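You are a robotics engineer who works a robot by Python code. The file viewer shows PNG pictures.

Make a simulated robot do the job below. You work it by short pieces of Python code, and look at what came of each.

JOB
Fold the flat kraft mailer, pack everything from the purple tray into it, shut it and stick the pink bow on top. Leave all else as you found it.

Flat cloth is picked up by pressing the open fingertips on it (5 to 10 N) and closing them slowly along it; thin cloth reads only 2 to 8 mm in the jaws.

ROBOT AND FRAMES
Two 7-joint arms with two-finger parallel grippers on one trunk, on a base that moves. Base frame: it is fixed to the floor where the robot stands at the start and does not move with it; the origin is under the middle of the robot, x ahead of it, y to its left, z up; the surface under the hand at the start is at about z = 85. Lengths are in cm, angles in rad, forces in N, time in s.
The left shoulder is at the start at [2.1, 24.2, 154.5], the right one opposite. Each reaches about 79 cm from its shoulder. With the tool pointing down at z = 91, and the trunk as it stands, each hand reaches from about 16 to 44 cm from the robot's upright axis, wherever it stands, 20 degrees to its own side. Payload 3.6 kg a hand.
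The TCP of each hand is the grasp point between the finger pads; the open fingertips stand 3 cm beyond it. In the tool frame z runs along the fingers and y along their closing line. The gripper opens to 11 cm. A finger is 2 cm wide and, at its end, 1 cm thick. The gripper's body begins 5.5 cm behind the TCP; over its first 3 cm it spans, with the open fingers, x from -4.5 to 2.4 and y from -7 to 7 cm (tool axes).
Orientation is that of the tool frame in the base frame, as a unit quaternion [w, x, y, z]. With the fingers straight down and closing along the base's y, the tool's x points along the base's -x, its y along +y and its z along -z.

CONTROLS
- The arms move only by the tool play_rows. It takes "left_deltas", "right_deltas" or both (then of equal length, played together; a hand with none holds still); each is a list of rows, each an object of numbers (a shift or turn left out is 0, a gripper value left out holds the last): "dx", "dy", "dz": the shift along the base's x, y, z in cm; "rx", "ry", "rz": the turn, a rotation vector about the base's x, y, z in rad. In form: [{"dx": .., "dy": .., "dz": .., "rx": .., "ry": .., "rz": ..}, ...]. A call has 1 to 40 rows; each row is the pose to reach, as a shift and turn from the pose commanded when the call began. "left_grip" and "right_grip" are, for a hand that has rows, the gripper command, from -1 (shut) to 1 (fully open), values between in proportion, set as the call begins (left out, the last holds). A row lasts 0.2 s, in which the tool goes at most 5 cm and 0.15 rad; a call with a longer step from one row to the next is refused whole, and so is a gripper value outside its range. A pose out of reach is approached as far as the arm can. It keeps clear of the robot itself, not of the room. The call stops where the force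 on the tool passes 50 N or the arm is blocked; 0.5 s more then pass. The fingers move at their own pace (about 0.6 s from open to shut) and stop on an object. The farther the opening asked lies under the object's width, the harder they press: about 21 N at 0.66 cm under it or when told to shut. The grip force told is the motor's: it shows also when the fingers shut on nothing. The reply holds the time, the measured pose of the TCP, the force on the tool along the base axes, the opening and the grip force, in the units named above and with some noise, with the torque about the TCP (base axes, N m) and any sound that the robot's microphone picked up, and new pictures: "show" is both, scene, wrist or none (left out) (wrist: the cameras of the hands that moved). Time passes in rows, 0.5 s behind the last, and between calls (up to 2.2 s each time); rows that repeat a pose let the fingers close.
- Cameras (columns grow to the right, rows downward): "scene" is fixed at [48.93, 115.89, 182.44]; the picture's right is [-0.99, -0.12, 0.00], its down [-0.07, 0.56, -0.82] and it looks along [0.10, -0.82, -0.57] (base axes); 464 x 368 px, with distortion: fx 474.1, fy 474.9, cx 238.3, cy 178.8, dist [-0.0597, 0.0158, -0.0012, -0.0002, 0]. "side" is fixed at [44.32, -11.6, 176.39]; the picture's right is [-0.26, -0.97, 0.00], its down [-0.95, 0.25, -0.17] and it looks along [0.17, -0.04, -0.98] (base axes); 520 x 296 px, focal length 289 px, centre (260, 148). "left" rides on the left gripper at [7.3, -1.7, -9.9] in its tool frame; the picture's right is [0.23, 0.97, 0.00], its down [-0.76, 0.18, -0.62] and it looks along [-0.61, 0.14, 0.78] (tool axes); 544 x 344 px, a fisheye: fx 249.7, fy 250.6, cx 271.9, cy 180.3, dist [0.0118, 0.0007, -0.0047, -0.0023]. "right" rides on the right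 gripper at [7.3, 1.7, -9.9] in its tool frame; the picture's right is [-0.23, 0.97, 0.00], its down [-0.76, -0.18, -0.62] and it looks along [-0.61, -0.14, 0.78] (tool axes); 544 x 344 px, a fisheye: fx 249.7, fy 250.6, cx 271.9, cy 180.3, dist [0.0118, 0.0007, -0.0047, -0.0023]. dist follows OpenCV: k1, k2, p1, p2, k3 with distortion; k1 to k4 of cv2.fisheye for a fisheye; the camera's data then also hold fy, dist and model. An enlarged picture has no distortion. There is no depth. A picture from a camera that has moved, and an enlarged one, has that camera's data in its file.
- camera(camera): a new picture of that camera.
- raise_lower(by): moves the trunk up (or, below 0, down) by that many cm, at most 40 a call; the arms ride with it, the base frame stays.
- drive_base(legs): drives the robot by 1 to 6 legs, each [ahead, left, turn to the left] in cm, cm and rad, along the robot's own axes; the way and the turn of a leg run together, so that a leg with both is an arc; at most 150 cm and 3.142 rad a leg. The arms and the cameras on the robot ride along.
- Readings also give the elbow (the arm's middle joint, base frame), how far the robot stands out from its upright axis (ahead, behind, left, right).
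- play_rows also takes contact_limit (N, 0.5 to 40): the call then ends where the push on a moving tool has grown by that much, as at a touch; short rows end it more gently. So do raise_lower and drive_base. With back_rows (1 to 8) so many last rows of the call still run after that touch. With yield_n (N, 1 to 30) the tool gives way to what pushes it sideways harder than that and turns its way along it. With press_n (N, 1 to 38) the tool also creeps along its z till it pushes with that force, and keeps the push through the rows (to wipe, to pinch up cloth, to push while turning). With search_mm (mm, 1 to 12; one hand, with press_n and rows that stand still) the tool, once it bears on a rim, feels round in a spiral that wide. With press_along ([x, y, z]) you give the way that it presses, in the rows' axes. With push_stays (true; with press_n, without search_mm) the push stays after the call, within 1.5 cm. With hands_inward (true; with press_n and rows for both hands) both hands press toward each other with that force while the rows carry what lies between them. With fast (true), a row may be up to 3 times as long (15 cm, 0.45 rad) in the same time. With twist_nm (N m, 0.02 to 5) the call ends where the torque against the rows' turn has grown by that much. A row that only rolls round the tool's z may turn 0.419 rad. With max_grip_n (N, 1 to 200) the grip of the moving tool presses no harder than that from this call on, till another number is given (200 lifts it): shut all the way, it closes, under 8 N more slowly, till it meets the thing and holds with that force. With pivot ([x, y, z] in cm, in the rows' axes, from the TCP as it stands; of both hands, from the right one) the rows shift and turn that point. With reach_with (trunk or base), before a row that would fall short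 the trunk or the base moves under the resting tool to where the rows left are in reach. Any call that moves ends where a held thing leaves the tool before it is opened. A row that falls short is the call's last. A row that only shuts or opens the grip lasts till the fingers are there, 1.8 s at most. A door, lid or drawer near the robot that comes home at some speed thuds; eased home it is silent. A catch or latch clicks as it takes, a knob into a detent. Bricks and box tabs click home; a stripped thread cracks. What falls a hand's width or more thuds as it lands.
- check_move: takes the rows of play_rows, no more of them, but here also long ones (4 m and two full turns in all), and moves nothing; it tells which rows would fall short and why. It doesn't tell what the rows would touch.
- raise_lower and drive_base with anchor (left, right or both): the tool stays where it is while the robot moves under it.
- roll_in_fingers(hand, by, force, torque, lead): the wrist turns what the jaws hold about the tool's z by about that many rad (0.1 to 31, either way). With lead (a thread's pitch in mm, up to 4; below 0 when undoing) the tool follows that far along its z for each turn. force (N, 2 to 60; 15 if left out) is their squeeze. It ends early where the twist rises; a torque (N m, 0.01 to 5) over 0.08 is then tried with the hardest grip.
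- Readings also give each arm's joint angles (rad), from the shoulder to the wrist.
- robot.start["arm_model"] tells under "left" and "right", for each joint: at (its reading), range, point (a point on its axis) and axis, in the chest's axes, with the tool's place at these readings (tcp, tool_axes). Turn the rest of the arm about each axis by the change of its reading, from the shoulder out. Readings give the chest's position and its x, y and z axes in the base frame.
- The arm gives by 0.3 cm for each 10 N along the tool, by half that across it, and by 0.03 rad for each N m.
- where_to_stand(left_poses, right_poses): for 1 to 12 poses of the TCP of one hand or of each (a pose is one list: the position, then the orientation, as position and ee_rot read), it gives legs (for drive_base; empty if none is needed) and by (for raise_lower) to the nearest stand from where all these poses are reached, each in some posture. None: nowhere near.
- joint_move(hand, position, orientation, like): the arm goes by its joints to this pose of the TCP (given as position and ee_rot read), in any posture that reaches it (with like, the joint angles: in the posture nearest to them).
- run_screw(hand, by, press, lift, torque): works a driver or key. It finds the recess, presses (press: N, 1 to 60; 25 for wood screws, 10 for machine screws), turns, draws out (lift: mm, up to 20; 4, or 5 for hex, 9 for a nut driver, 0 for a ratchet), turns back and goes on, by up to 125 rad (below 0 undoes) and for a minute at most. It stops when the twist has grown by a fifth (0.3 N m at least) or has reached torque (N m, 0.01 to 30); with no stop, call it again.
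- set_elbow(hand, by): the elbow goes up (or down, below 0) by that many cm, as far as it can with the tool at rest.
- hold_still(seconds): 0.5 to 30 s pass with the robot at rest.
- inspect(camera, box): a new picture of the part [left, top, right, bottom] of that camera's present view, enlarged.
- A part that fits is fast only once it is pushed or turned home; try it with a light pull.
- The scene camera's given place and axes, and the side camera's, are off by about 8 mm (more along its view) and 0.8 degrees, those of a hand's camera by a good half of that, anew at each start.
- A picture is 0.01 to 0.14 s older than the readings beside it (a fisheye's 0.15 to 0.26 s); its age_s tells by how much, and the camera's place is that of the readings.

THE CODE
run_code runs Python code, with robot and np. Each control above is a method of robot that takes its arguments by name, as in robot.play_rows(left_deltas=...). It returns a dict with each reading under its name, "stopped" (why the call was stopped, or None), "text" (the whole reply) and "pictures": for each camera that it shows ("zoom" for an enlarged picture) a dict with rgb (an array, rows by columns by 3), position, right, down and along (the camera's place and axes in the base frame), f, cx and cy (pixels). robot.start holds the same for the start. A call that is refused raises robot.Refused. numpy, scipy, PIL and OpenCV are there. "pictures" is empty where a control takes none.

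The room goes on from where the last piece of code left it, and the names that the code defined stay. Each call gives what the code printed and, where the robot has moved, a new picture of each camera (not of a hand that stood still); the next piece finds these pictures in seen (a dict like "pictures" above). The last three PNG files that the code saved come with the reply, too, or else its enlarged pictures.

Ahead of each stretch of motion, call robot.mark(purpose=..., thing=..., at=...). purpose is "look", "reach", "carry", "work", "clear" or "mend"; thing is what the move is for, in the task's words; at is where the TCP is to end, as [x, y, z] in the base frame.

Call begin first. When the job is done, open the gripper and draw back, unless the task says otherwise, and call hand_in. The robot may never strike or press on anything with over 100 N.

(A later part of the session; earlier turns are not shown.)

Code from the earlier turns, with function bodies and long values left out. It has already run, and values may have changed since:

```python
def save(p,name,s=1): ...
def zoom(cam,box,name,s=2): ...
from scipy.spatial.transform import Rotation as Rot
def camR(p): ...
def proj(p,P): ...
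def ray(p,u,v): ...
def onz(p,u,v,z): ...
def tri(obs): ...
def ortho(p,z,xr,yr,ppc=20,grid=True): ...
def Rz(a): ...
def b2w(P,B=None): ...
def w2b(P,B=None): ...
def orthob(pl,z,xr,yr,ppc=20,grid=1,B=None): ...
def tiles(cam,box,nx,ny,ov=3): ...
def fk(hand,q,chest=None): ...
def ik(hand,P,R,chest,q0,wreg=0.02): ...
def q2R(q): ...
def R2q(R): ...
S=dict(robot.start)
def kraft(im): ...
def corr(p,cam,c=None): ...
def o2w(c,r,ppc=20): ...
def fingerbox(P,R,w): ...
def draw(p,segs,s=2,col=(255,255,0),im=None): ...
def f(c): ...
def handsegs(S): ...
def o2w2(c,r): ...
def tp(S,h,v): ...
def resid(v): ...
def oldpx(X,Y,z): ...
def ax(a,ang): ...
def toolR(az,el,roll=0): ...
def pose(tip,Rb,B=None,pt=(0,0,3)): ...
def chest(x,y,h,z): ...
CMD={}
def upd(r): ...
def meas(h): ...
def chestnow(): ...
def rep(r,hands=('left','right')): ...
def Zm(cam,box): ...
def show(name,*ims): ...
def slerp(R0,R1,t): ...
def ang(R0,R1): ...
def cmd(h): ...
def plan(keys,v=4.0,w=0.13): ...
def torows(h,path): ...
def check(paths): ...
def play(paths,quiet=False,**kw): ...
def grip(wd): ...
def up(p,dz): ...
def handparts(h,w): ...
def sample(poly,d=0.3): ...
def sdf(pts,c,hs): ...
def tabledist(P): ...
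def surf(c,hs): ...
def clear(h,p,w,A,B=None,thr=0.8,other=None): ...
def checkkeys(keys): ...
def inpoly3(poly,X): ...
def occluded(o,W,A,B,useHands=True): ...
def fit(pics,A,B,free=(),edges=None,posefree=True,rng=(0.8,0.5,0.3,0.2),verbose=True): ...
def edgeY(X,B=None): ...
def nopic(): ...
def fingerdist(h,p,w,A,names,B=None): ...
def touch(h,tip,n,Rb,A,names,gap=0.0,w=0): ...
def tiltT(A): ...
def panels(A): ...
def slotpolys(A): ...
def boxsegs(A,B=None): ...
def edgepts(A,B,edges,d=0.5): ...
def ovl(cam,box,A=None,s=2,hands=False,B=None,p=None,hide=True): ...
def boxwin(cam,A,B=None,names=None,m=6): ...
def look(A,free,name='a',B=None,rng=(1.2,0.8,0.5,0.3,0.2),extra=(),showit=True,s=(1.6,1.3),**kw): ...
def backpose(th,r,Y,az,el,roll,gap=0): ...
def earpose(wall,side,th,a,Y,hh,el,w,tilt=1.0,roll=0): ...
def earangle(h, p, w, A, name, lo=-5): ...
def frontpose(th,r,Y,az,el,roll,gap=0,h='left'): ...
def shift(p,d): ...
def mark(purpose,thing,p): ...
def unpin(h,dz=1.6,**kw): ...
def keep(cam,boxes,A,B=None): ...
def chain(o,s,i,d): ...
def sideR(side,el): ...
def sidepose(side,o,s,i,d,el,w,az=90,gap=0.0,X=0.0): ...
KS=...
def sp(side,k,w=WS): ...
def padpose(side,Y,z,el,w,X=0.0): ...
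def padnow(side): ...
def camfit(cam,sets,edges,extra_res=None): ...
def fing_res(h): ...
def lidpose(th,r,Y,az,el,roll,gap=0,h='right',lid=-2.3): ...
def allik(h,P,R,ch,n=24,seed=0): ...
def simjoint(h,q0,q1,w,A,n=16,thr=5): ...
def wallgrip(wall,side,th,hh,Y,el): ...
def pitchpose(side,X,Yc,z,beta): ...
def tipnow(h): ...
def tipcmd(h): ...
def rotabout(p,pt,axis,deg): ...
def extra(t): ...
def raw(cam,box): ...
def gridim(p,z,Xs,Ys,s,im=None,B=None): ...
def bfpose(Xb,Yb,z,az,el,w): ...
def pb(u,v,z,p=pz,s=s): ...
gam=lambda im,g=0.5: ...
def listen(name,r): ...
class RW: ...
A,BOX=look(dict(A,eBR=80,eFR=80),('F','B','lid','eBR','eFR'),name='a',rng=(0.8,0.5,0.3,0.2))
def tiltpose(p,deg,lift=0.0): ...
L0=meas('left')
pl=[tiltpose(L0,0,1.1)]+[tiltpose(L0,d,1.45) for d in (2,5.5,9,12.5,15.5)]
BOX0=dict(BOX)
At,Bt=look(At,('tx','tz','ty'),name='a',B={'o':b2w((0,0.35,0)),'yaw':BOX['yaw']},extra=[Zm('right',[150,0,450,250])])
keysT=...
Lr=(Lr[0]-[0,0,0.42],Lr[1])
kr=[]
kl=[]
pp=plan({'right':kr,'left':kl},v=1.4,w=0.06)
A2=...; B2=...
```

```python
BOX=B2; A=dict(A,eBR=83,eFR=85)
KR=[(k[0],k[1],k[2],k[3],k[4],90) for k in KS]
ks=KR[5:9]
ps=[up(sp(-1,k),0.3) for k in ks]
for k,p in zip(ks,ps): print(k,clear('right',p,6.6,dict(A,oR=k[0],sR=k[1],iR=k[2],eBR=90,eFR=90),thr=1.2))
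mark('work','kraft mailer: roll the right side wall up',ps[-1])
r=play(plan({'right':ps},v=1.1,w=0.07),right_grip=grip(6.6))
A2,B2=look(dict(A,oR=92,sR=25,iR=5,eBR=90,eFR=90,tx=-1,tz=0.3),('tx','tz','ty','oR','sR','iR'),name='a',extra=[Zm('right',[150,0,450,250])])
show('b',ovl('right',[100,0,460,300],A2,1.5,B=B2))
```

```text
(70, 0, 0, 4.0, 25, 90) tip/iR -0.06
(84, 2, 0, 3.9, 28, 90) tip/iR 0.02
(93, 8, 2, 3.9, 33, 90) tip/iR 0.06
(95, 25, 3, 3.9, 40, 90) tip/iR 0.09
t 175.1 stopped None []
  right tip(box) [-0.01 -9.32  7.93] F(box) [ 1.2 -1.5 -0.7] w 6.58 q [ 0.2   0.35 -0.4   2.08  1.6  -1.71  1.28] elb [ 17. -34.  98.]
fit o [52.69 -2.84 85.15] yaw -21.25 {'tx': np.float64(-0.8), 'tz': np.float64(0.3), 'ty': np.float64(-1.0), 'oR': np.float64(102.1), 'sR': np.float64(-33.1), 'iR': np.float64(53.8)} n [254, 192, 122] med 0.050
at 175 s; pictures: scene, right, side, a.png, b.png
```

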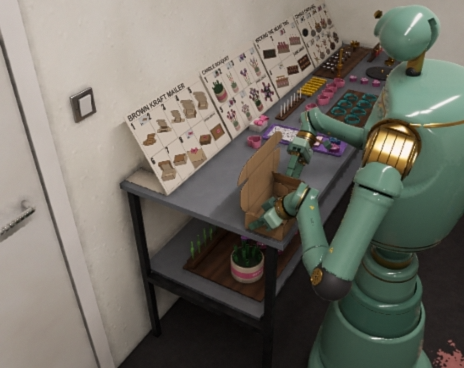

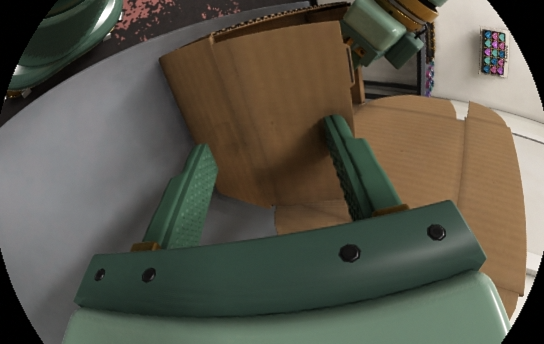

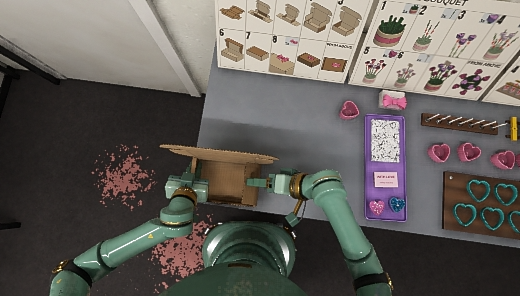

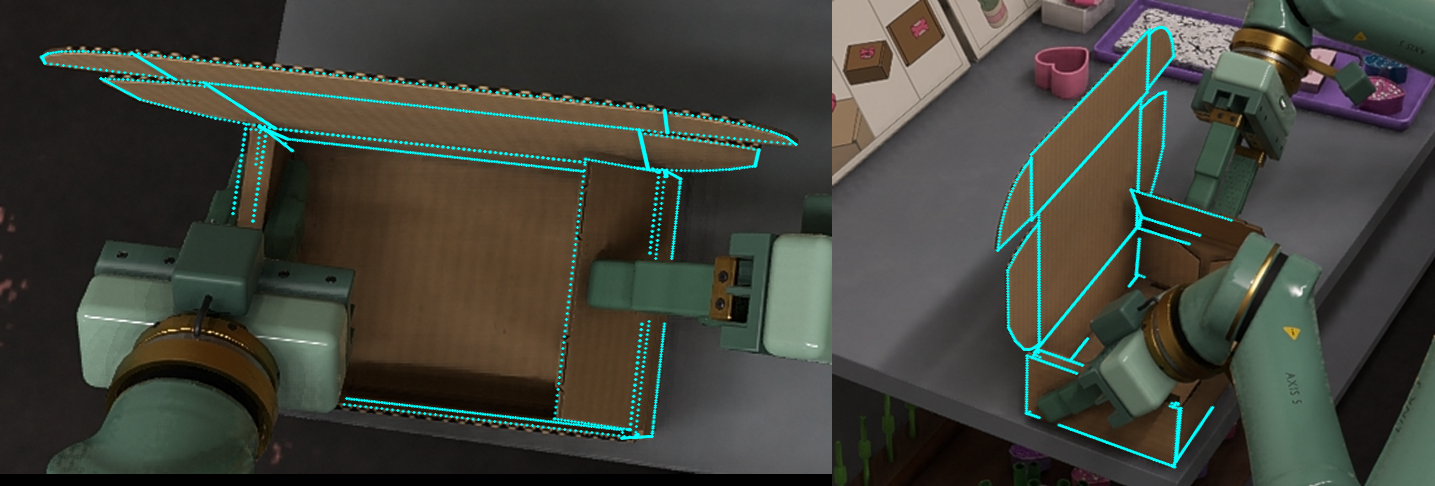

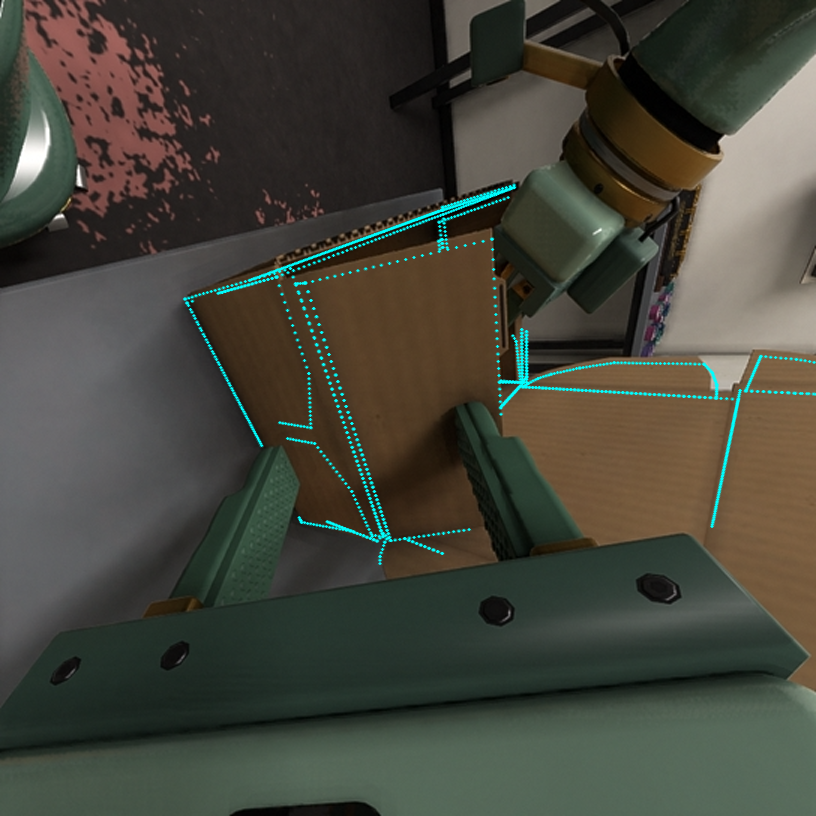

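```python
BOX=B2; A.update(eBR=90,eFR=90)
ks=KR[9:]
ps=[up(sp(-1,k),0.15) for k in ks]
for k,p in zip(ks,ps): print(k,clear('right',p,6.6,dict(A,oR=k[0],sR=k[1],iR=k[2]),thr=1.3,other=('left',meas('left'),1.25)))
mark('work','kraft mailer: roll the right side wall over the ears',ps[-1])
r=play(plan({'right':ps},v=1.1,w=0.07)); print(padnow(-1))
A2,B2=look(dict(A,oR=91,sR=80,iR=30,tx=0,tz=0.2),('tx','tz','ty','oR','sR','iR'),name='a',rng=(0.8,0.5,0.3,0.2))
show('b',ovl('right',[100,0,460,300],A2,1.5,B=B2),ovl('right',[100,0,460,300],None,1.5,B=B2))
```

```text
(94, 45, 4, 3.9, 48, 90) tip/iR -0.00 tip/oR 0.90 tip/eFR 1.22 tip/eBR 1.22
(92, 65, 5, 3.9, 57, 90) tip/iR -0.01 tip/oR 0.76 tip/eBR 1.25 tip/eFR 1.25
(91, 84, 6, 3.9, 67, 90) tip/iR -0.02 tip/oR 1.03
(90, 92, 18, 3.9, 77, 90) tip/iR -0.03
t 177.6 stopped None []
  right tip(box) [ 0.09 -8.57  4.17] F(box) [0.5 0.3 1.7] w 6.63 q [ 0.59  0.27 -0.89  1.97  1.53 -2.28  2.02] elb [ 28. -33. 100.]
(array([ 0.1 , -5.34,  4.91]), array([  0.09, -11.8 ,   3.43]))
fit o [52.74 -2.86 85.15] yaw -21.29 {'tx': np.float64(-0.3), 'tz': np.float64(0.2), 'ty': np.float64(-0.9), 'oR': np.float64(91.6), 'sR': np.float64(96.0), 'iR': np.float64(8.9)} n [170, 157] med 0.031
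at 178 s; pictures: scene, right, side, a.png, b.png
```

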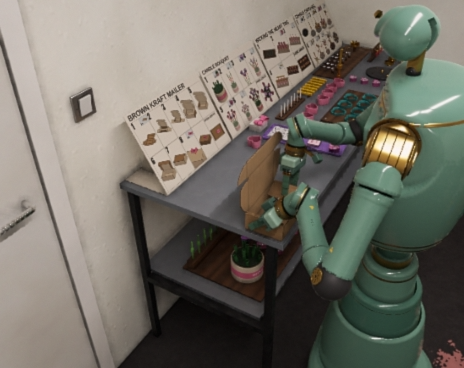

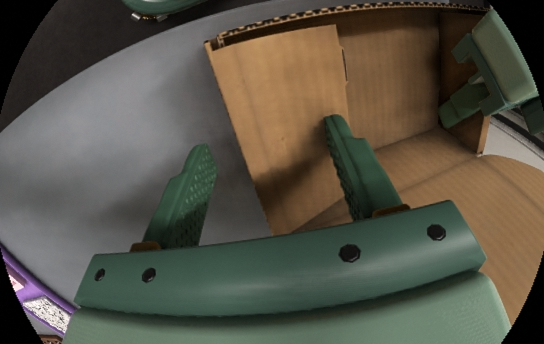

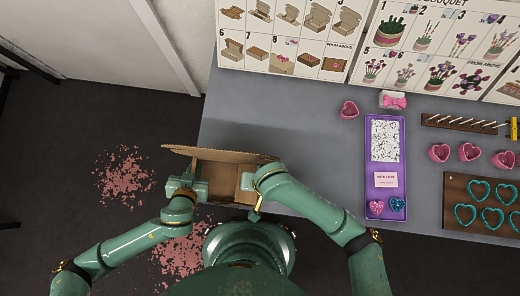

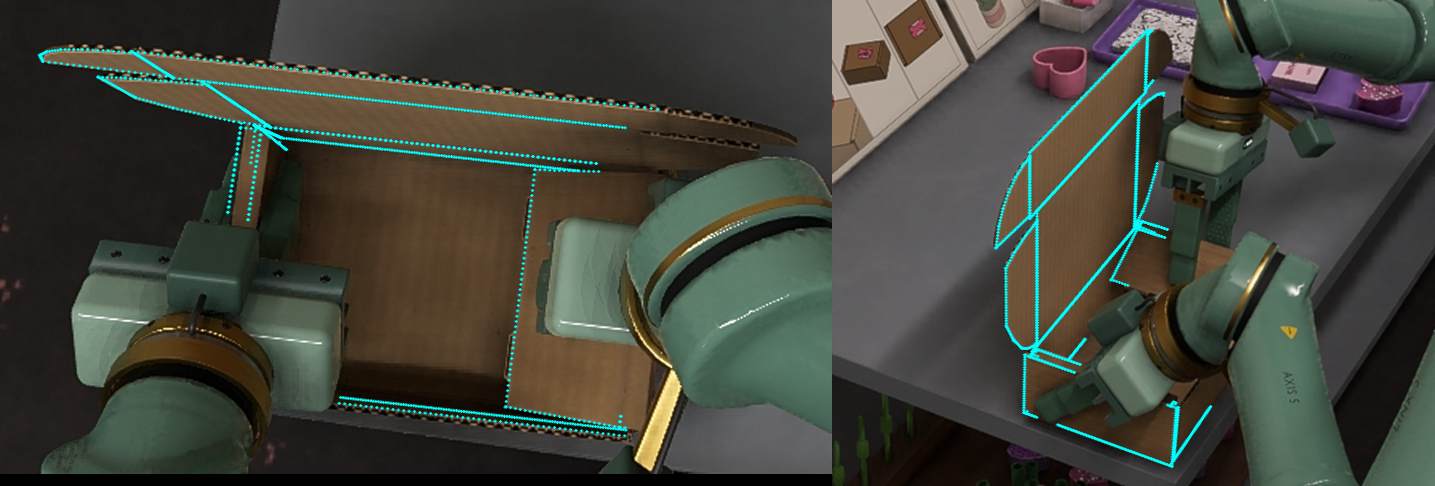

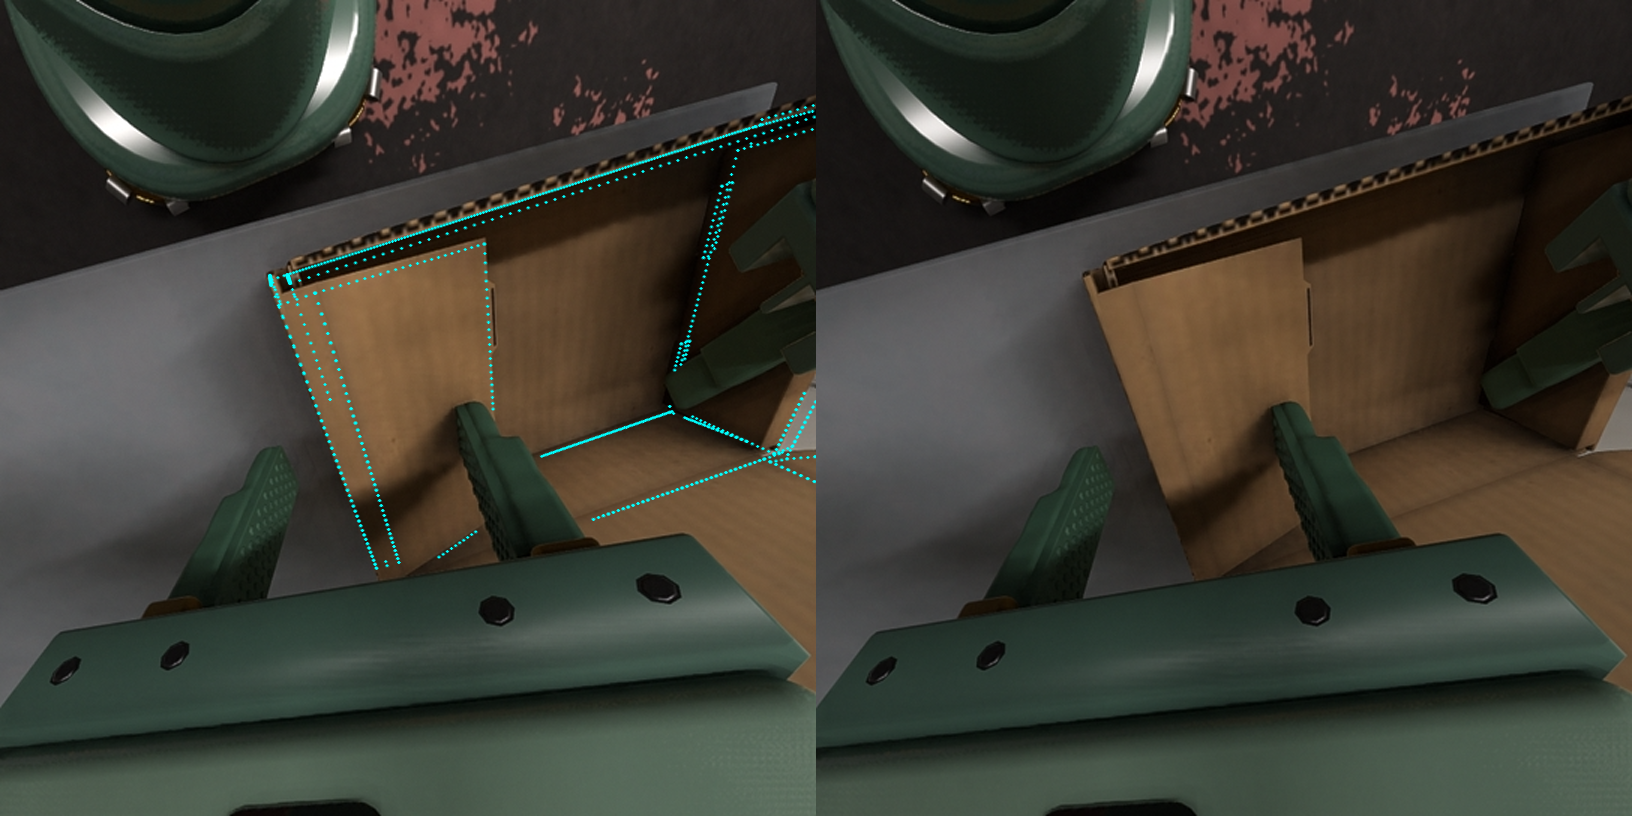

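```python
BOX=B2
st=[(4.4,6.55,3.15,85),(3.1,7.65,2.45,90)]
mark('work','kraft mailer: press the right inner wall down and out against the ears',padpose(-1,9.03,2.1,90,1.27))
for w,Y,z,el in st:
    p=padpose(-1,Y,z,el,w)
    r=play(plan({'right':[p]},v=0.6,w=0.06),right_grip=grip(w)); print(padnow(-1))
A2,B2=look(dict(A,oR=91,sR=88,iR=68,tx=0,tz=0.2),('tx','tz','ty'),name='a',rng=(0.6,0.5,0.3,0.2))
show('b',ovl('right',[190,0,390,200],A2,1.5,B=B2),gam(ovl('right',[190,0,390,200],None,1.5,B=B2),0.7))
```

```text
t 178.8 stopped None []
  right tip(box) [ 0.   -8.64  3.21] F(box) [-0.4  2.1  2.4] w 4.5 q [ 0.66  0.24 -1.    1.89  1.59 -2.4   2.15] elb [ 30. -33. 101.]
(array([-0.01, -6.4 ,  3.41]), array([  0.01, -10.88,   3.01]))
t 179.4 stopped None []
  right tip(box) [ 0.04 -9.14  2.51] F(box) [0.8 1.7 3.2] w 3.13 q [ 0.7   0.22 -1.05  1.85  1.64 -2.48  2.24] elb [ 31. -32. 102.]
(array([ 0.03, -7.57,  2.52]), array([  0.05, -10.7 ,   2.5 ]))
fit o [52.82 -2.5  85.15] yaw -21.11 {'tx': np.float64(1.2), 'tz': np.float64(0.1), 'ty': np.float64(-0.7)} n [143, 124] med 0.038
at 180 s; pictures: scene, right, side, a.png, b.png
```

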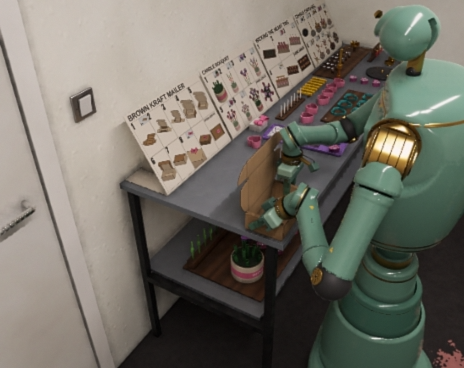

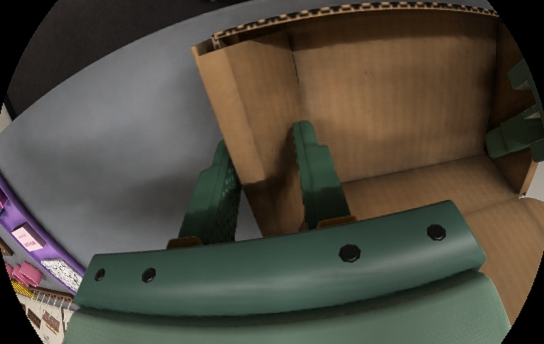

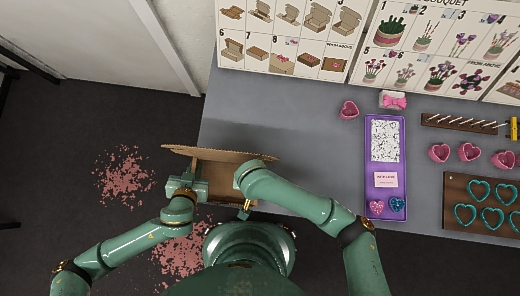

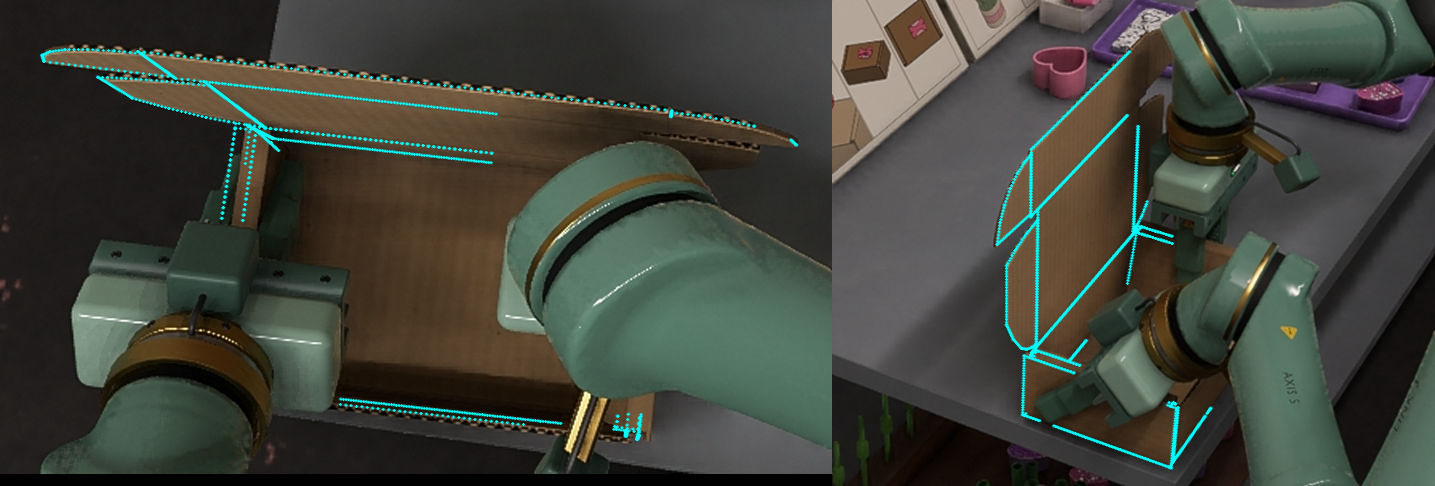

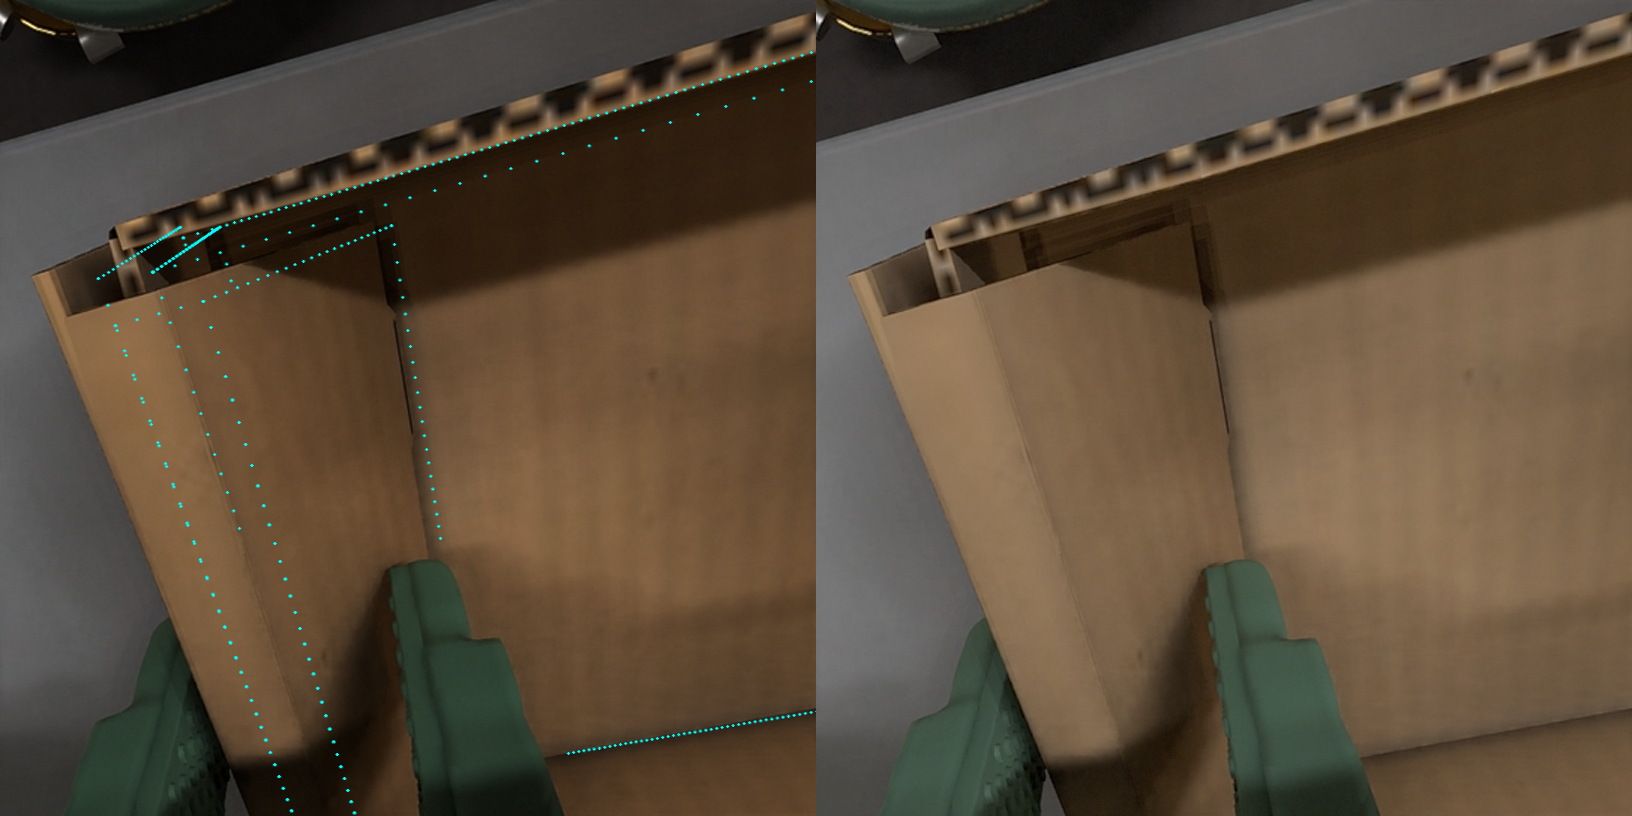

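```python
p=padpose(-1,8.45,2.15,90,2.1)
r=play(plan({'right':[p]},v=0.6,w=0.06),right_grip=grip(2.1)); print(padnow(-1),S['right_finger_force'])
p=padpose(-1,9.02,1.9,90,1.27)
r=play(plan({'right':[p,p]},v=0.6,w=0.06),right_grip=-1); print(padnow(-1),S['right_finger_force']); print(extra(r['text']))
show('b',gam(ovl('right',[190,0,390,200],None,1.5),0.7),gam(ovl('right',[215,25,295,105],None,1.5),0.6))
```

```text
t 180.3 stopped None []
  right tip(box) [-0.07 -9.3   2.42] F(box) [1.7 7.  7. ] w 2.42 q [ 0.69  0.22 -1.04  1.86  1.62 -2.47  2.22] elb [ 30. -32. 102.]
(array([-0.07, -8.09,  2.44]), array([ -0.06, -10.51,   2.4 ])) 10.2
t 181.0 stopped None []
  right tip(box) [ 0.02 -9.29  2.42] F(box) [ 1.7  6.8 12.1] w 2.24 q [ 0.68  0.22 -1.03  1.86  1.62 -2.46  2.21] elb [ 30. -32. 102.]
(array([ 0.02, -8.17,  2.45]), array([  0.02, -10.41,   2.39])) 20.6
[]
at 181 s; pictures: scene, right, side, b.png
```

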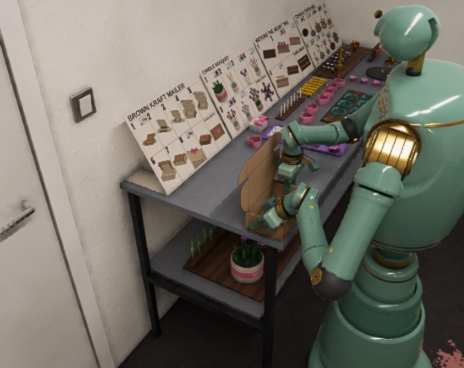

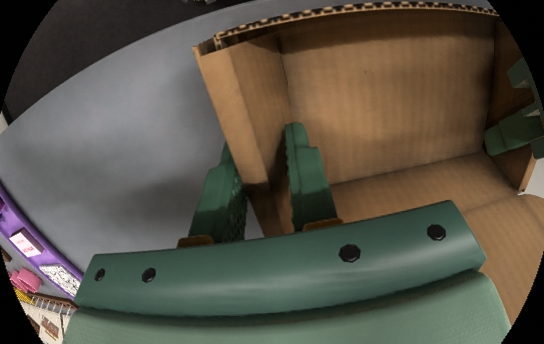

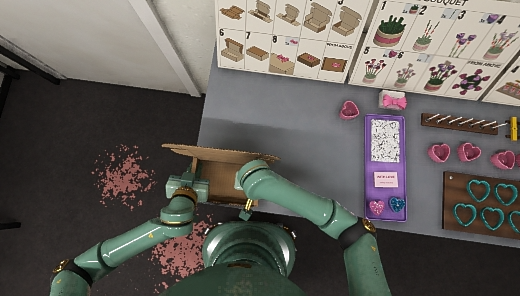

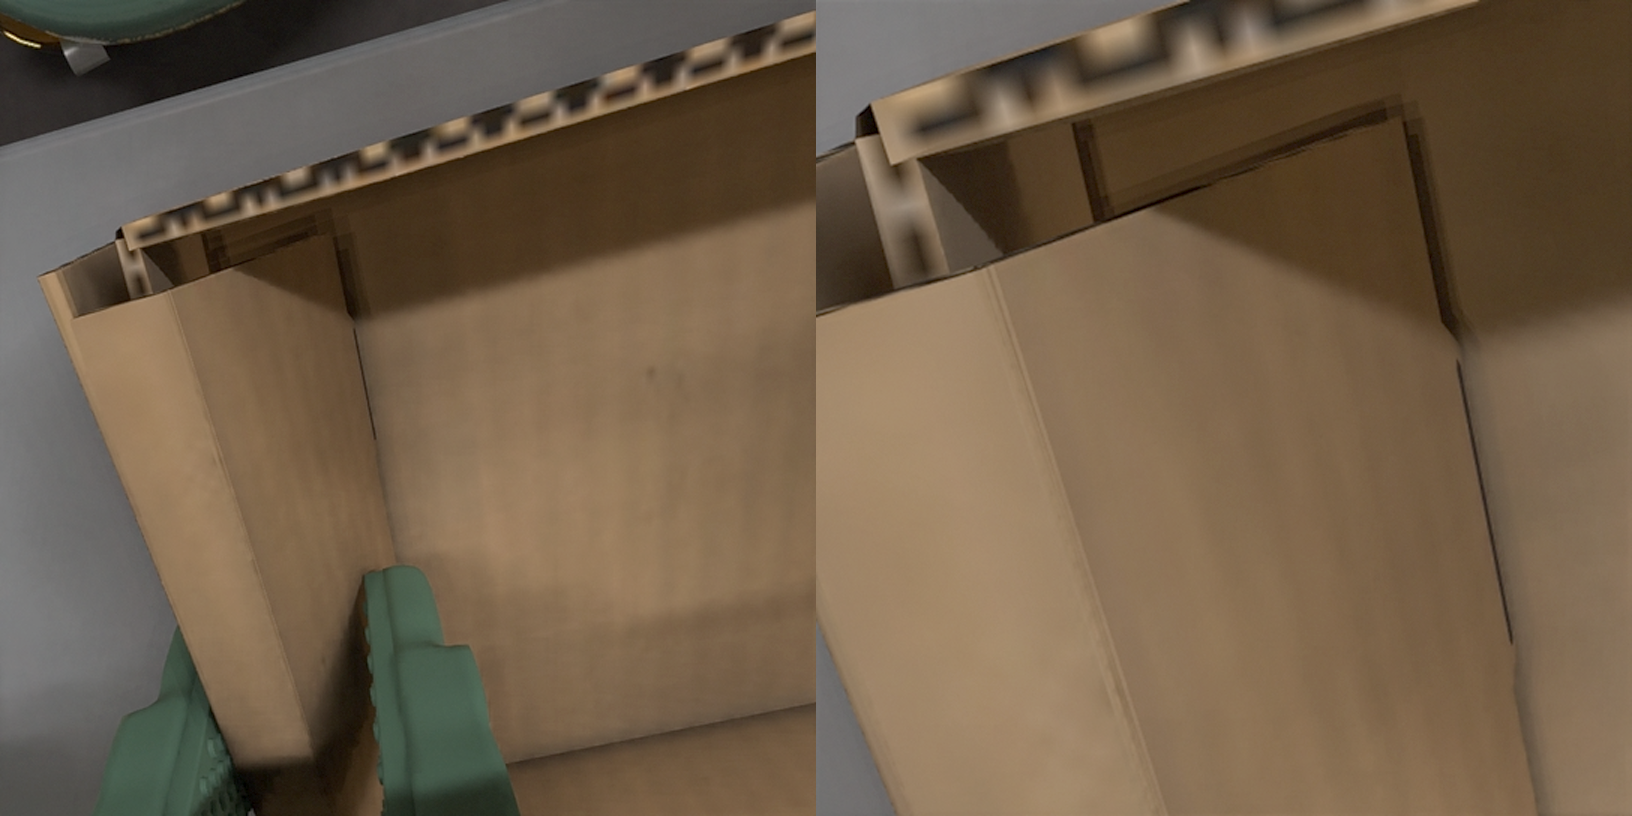

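```python
p=padpose(-1,9.25,2.75,90,1.27)
mark('work','kraft mailer: press the right inner wall out against the ears',p)
r=play(plan({'right':[p,p]},v=0.45,w=0.06),right_grip=-1); print(padnow(-1),S['right_finger_force']); print(extra(r['text'])); rep(r,['left'])
show('b',gam(ovl('right',[190,0,390,200],None,1.5),0.7),gam(ovl('right',[215,25,295,105],None,1.5),0.6))
```

```text
t 182.3 stopped None []
  right tip(box) [ 0.1  -9.77  2.7 ] F(box) [-0.2  1.4  0.1] w 1.22 q [ 0.72  0.25 -1.08  1.87  1.66 -2.46  2.25] elb [ 31. -33. 102.]
(array([ 0.1 , -9.16,  2.7 ]), array([  0.1 , -10.38,   2.7 ])) 20.2
[]
t 182.3 stopped None []
  left tip(box) [4.05 9.5  1.82] F(box) [ 0.2 -2.7  5.8] w 1.24 q [ 0.23  0.62 -0.94  2.18  0.25 -1.57  1.48] elb [ 38.  38. 100.]
at 182 s; pictures: scene, right, side, b.png
```

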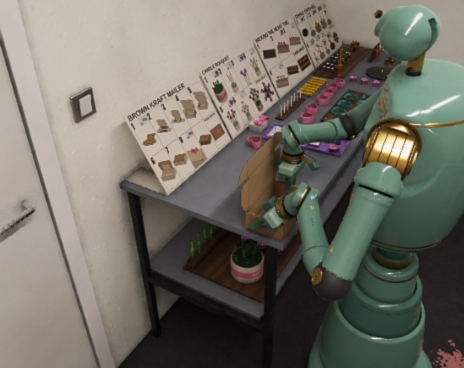

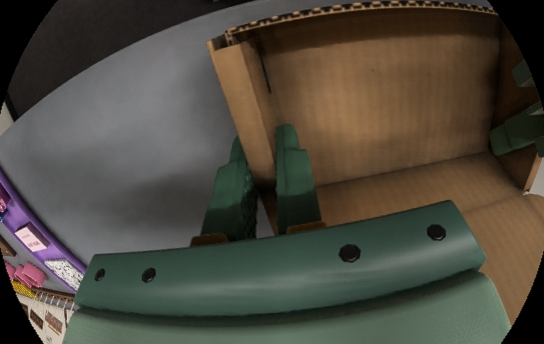

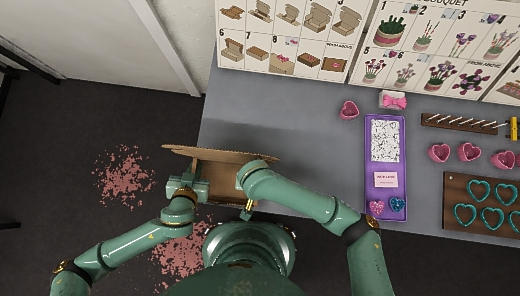

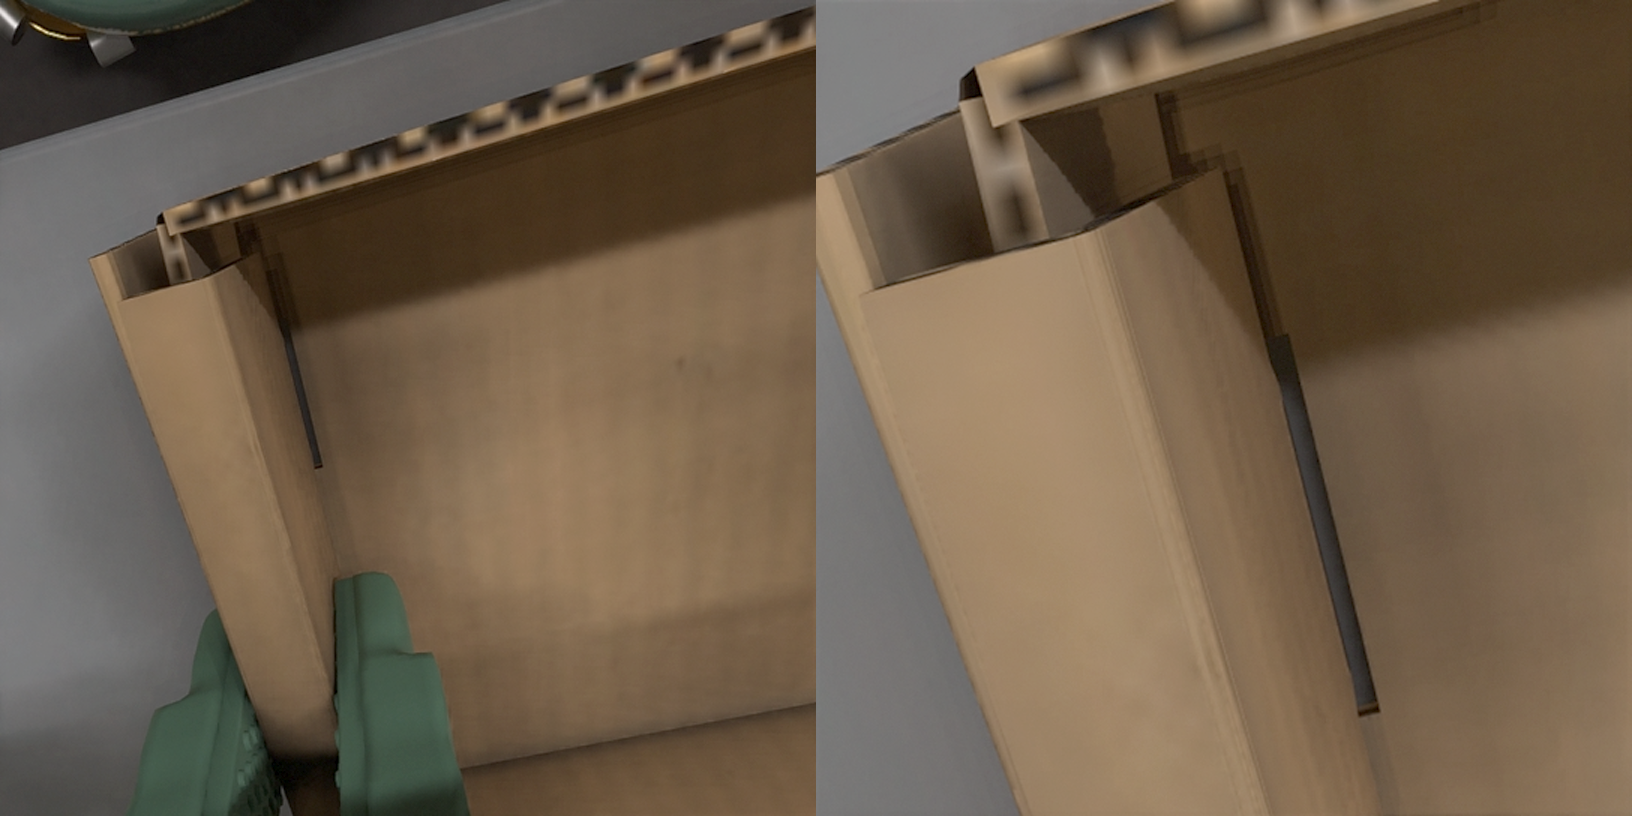

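```python
p=cmd('right')
mark('work','kraft mailer: press the right tabs home',up(p,-0.6))
r=play({'right':[p]*9},press_n=32,press_along=[0,0,-1],push_stays=True); print(padnow(-1),S['right_finger_force']); print(extra(r['text'])); rep(r,['left'])
show('b',gam(ovl('right',[190,0,390,200],None,1.5),0.7),gam(ovl('right',[215,25,295,105],None,1.5),0.6))
```

```text
[cmd reset to measured] right [ 0.11  0.03 -0.63]
t 184.2 stopped None ['heard: click, click']
  right tip(box) [ 0.12 -9.8   2.12] F(box) [-0.1 -1.2 29.1] w 1.27 q [ 0.71  0.24 -1.07  1.85  1.62 -2.43  2.21] elb [ 31. -33. 102.]
(array([ 0.12, -9.17,  2.12]), array([  0.12, -10.44,   2.12])) 21.0
['heard: click, click']
t 184.2 stopped None ['heard: click, click']
  left tip(box) [4.08 9.52 1.6 ] F(box) [ 2.6 -1.5  5.4] w 1.24 q [ 0.24  0.62 -0.93  2.18  0.26 -1.58  1.48] elb [ 38.  37. 100.]
at 184 s; pictures: scene, right, side, b.png
```

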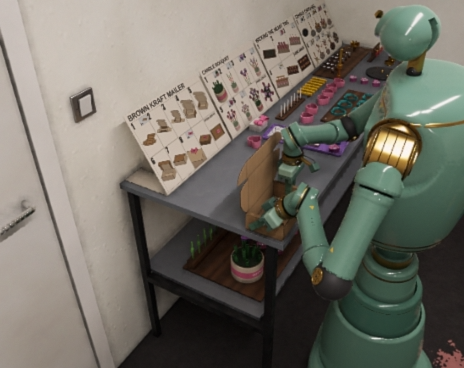

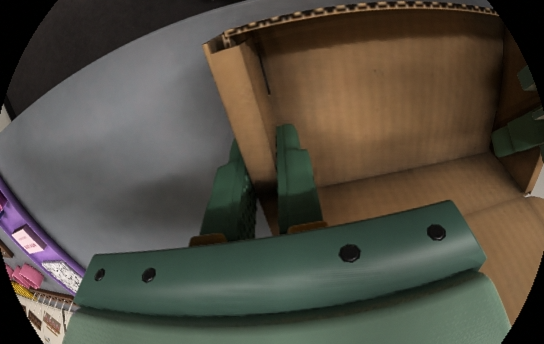

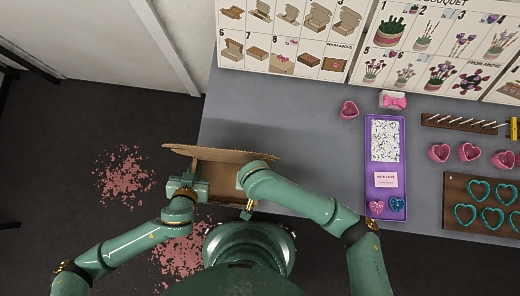

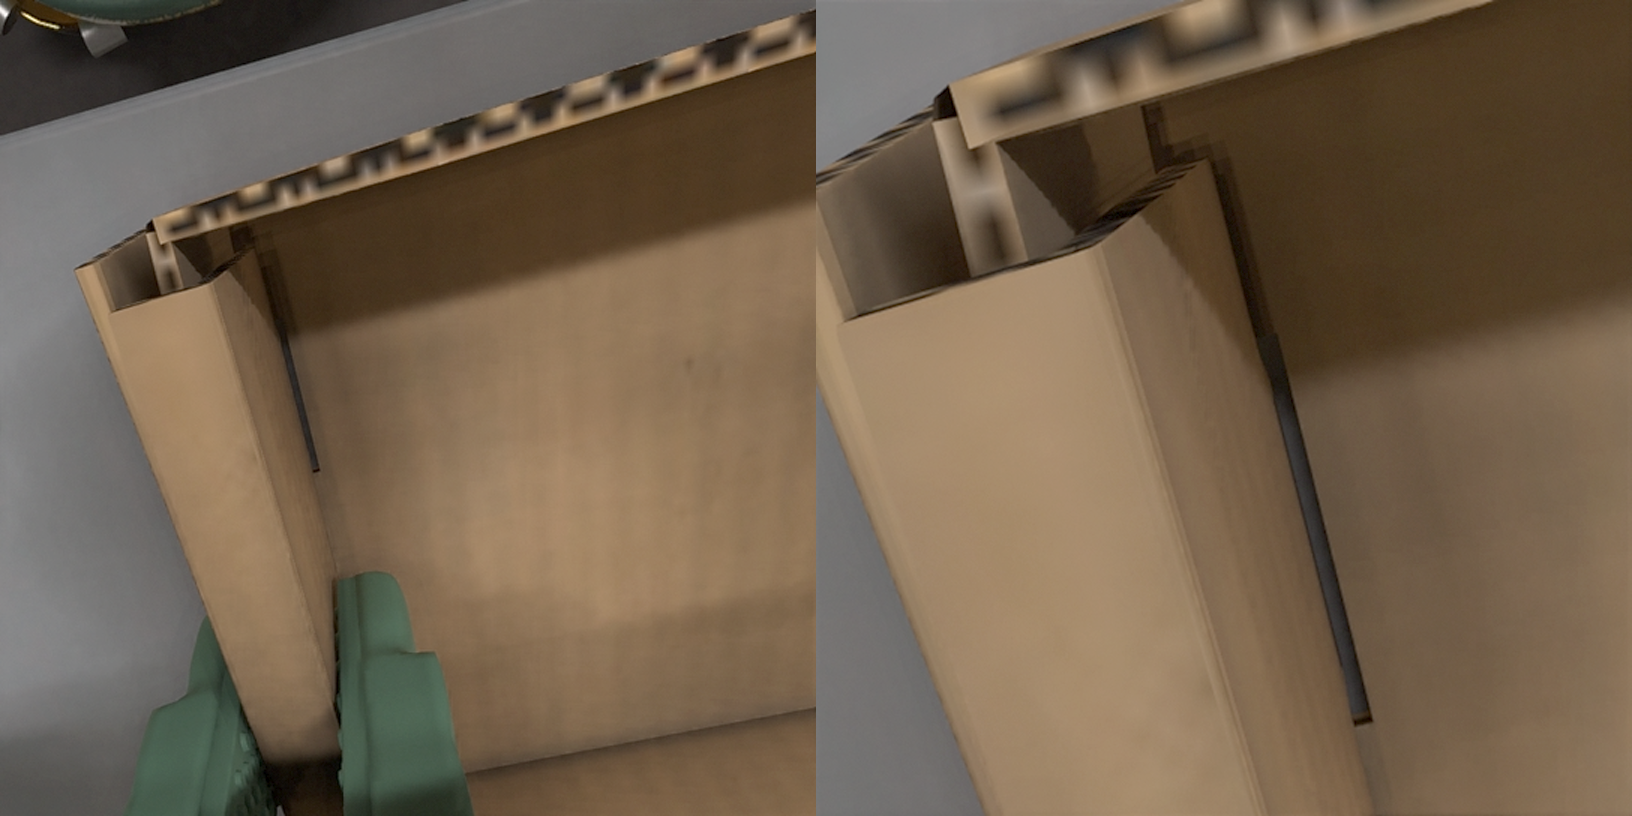

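```python
pr=Zm('right',[470,20,544,170])
uv=proj(pr,b2w([(-3.2,9.1,0.27),(3.2,9.1,0.27)])); print(uv)
full=corr(robot.camera(camera='right')['pictures']['right'],'right'); uv=proj(full,b2w([(-3.2,9.1,0.27),(3.2,9.1,0.27)])); print(uv)
bx=[uv[0,0]-16,uv[0,1]-26,uv[0,0]+16,uv[0,1]+26]
b0=Zm('right',bx)
p=cmd('left')
mark('work','kraft mailer: press the left tabs home',up(p,-0.3))
r=play({'left':[p]*8},press_n=33,press_along=[0,0,-1],push_stays=True); print(extra(r['text']))
b1=Zm('right',bx)
show('b',gam(ovl(0,0,None,1.5,p=b0),0.5),gam(ovl(0,0,None,1.5,p=b1),0.5))
```

```text
[[398.679 336.424]
 [316.243 478.828]]
[[506.843  53.951]
 [496.032 126.733]]
   [cmd reset to measured] left [-0.13 -0.13  0.02]
t 186.1 stopped None []
  left tip(box) [4.09 9.5  1.6 ] F(box) [ 2.4 -2.6 30.9] w 1.25 q [ 0.23  0.62 -0.93  2.17  0.25 -1.57  1.48] elb [ 38.  38. 100.]
[]
at 186 s; pictures: scene, side, b.png
```

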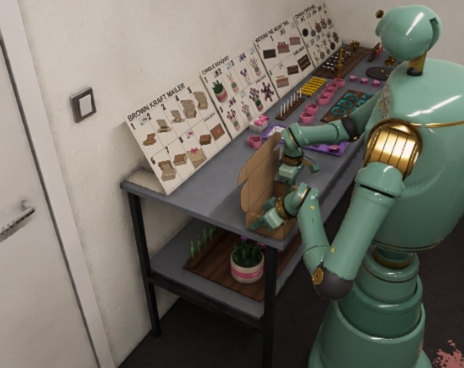

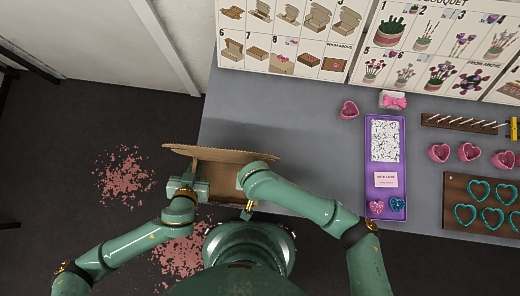

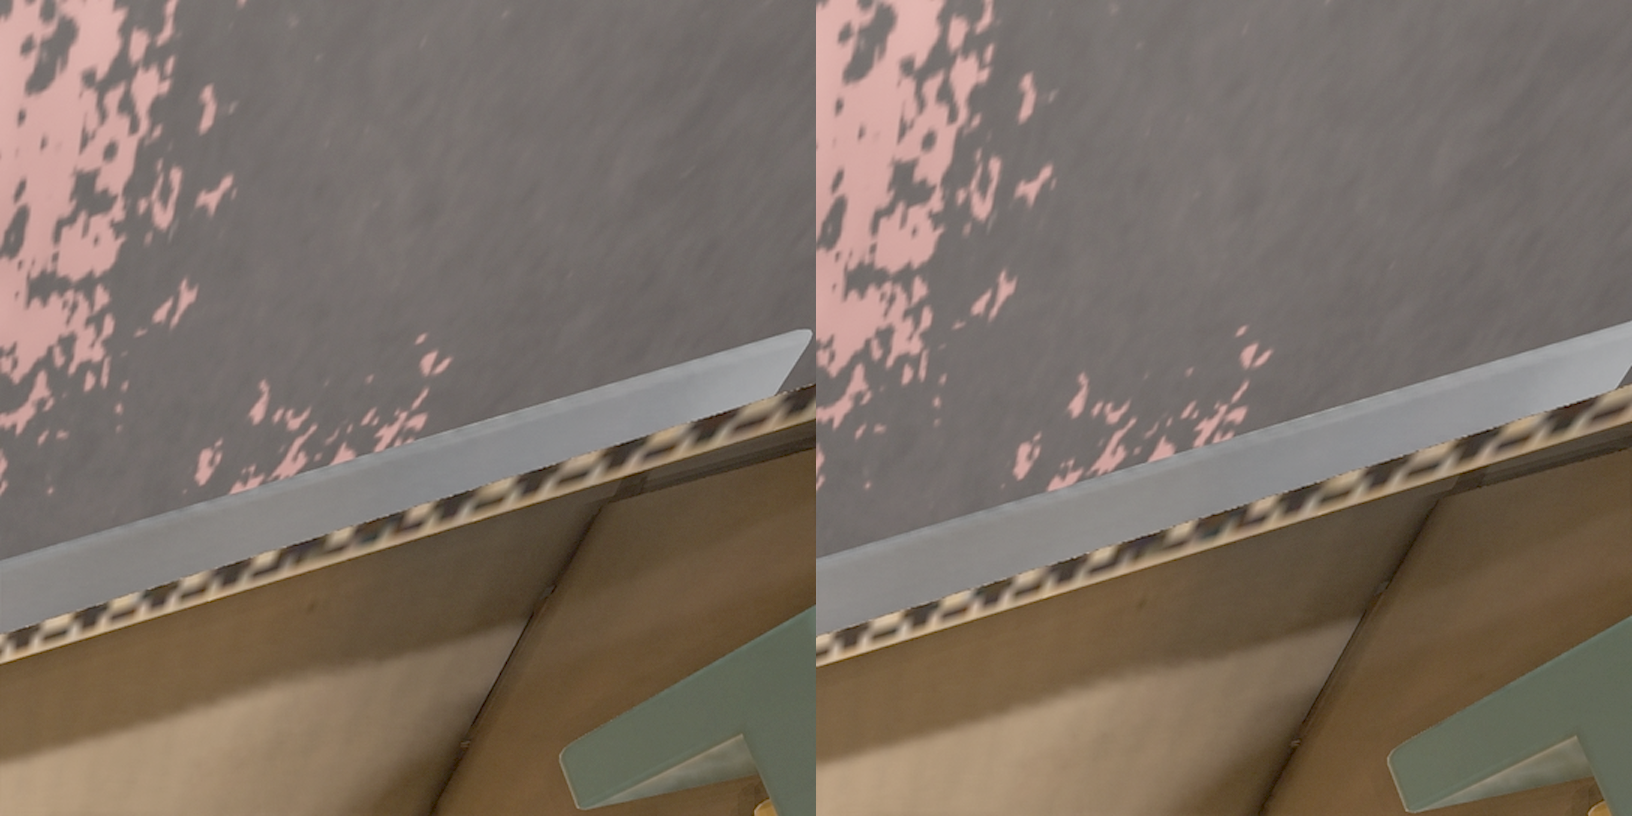

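```python
b1=Zm('right',[492,38,520,72]); b2=Zm('right',[478,105,508,145]); b3=Zm('right',[486,70,514,110])
print(w2b(b1['position']))
show('b',gam(ovl(0,0,None,1.5,p=b1),0.45),gam(ovl(0,0,None,1.5,p=b2),0.45))
show('c',gam(ovl(0,0,None,1.5,p=b3),0.45),gam(ovl('left',[340,170,440,290],None,1.5),0.5))
```

```text
[-7.126 -7.832 14.288]
at 186 s; pictures: b.png, c.png
```

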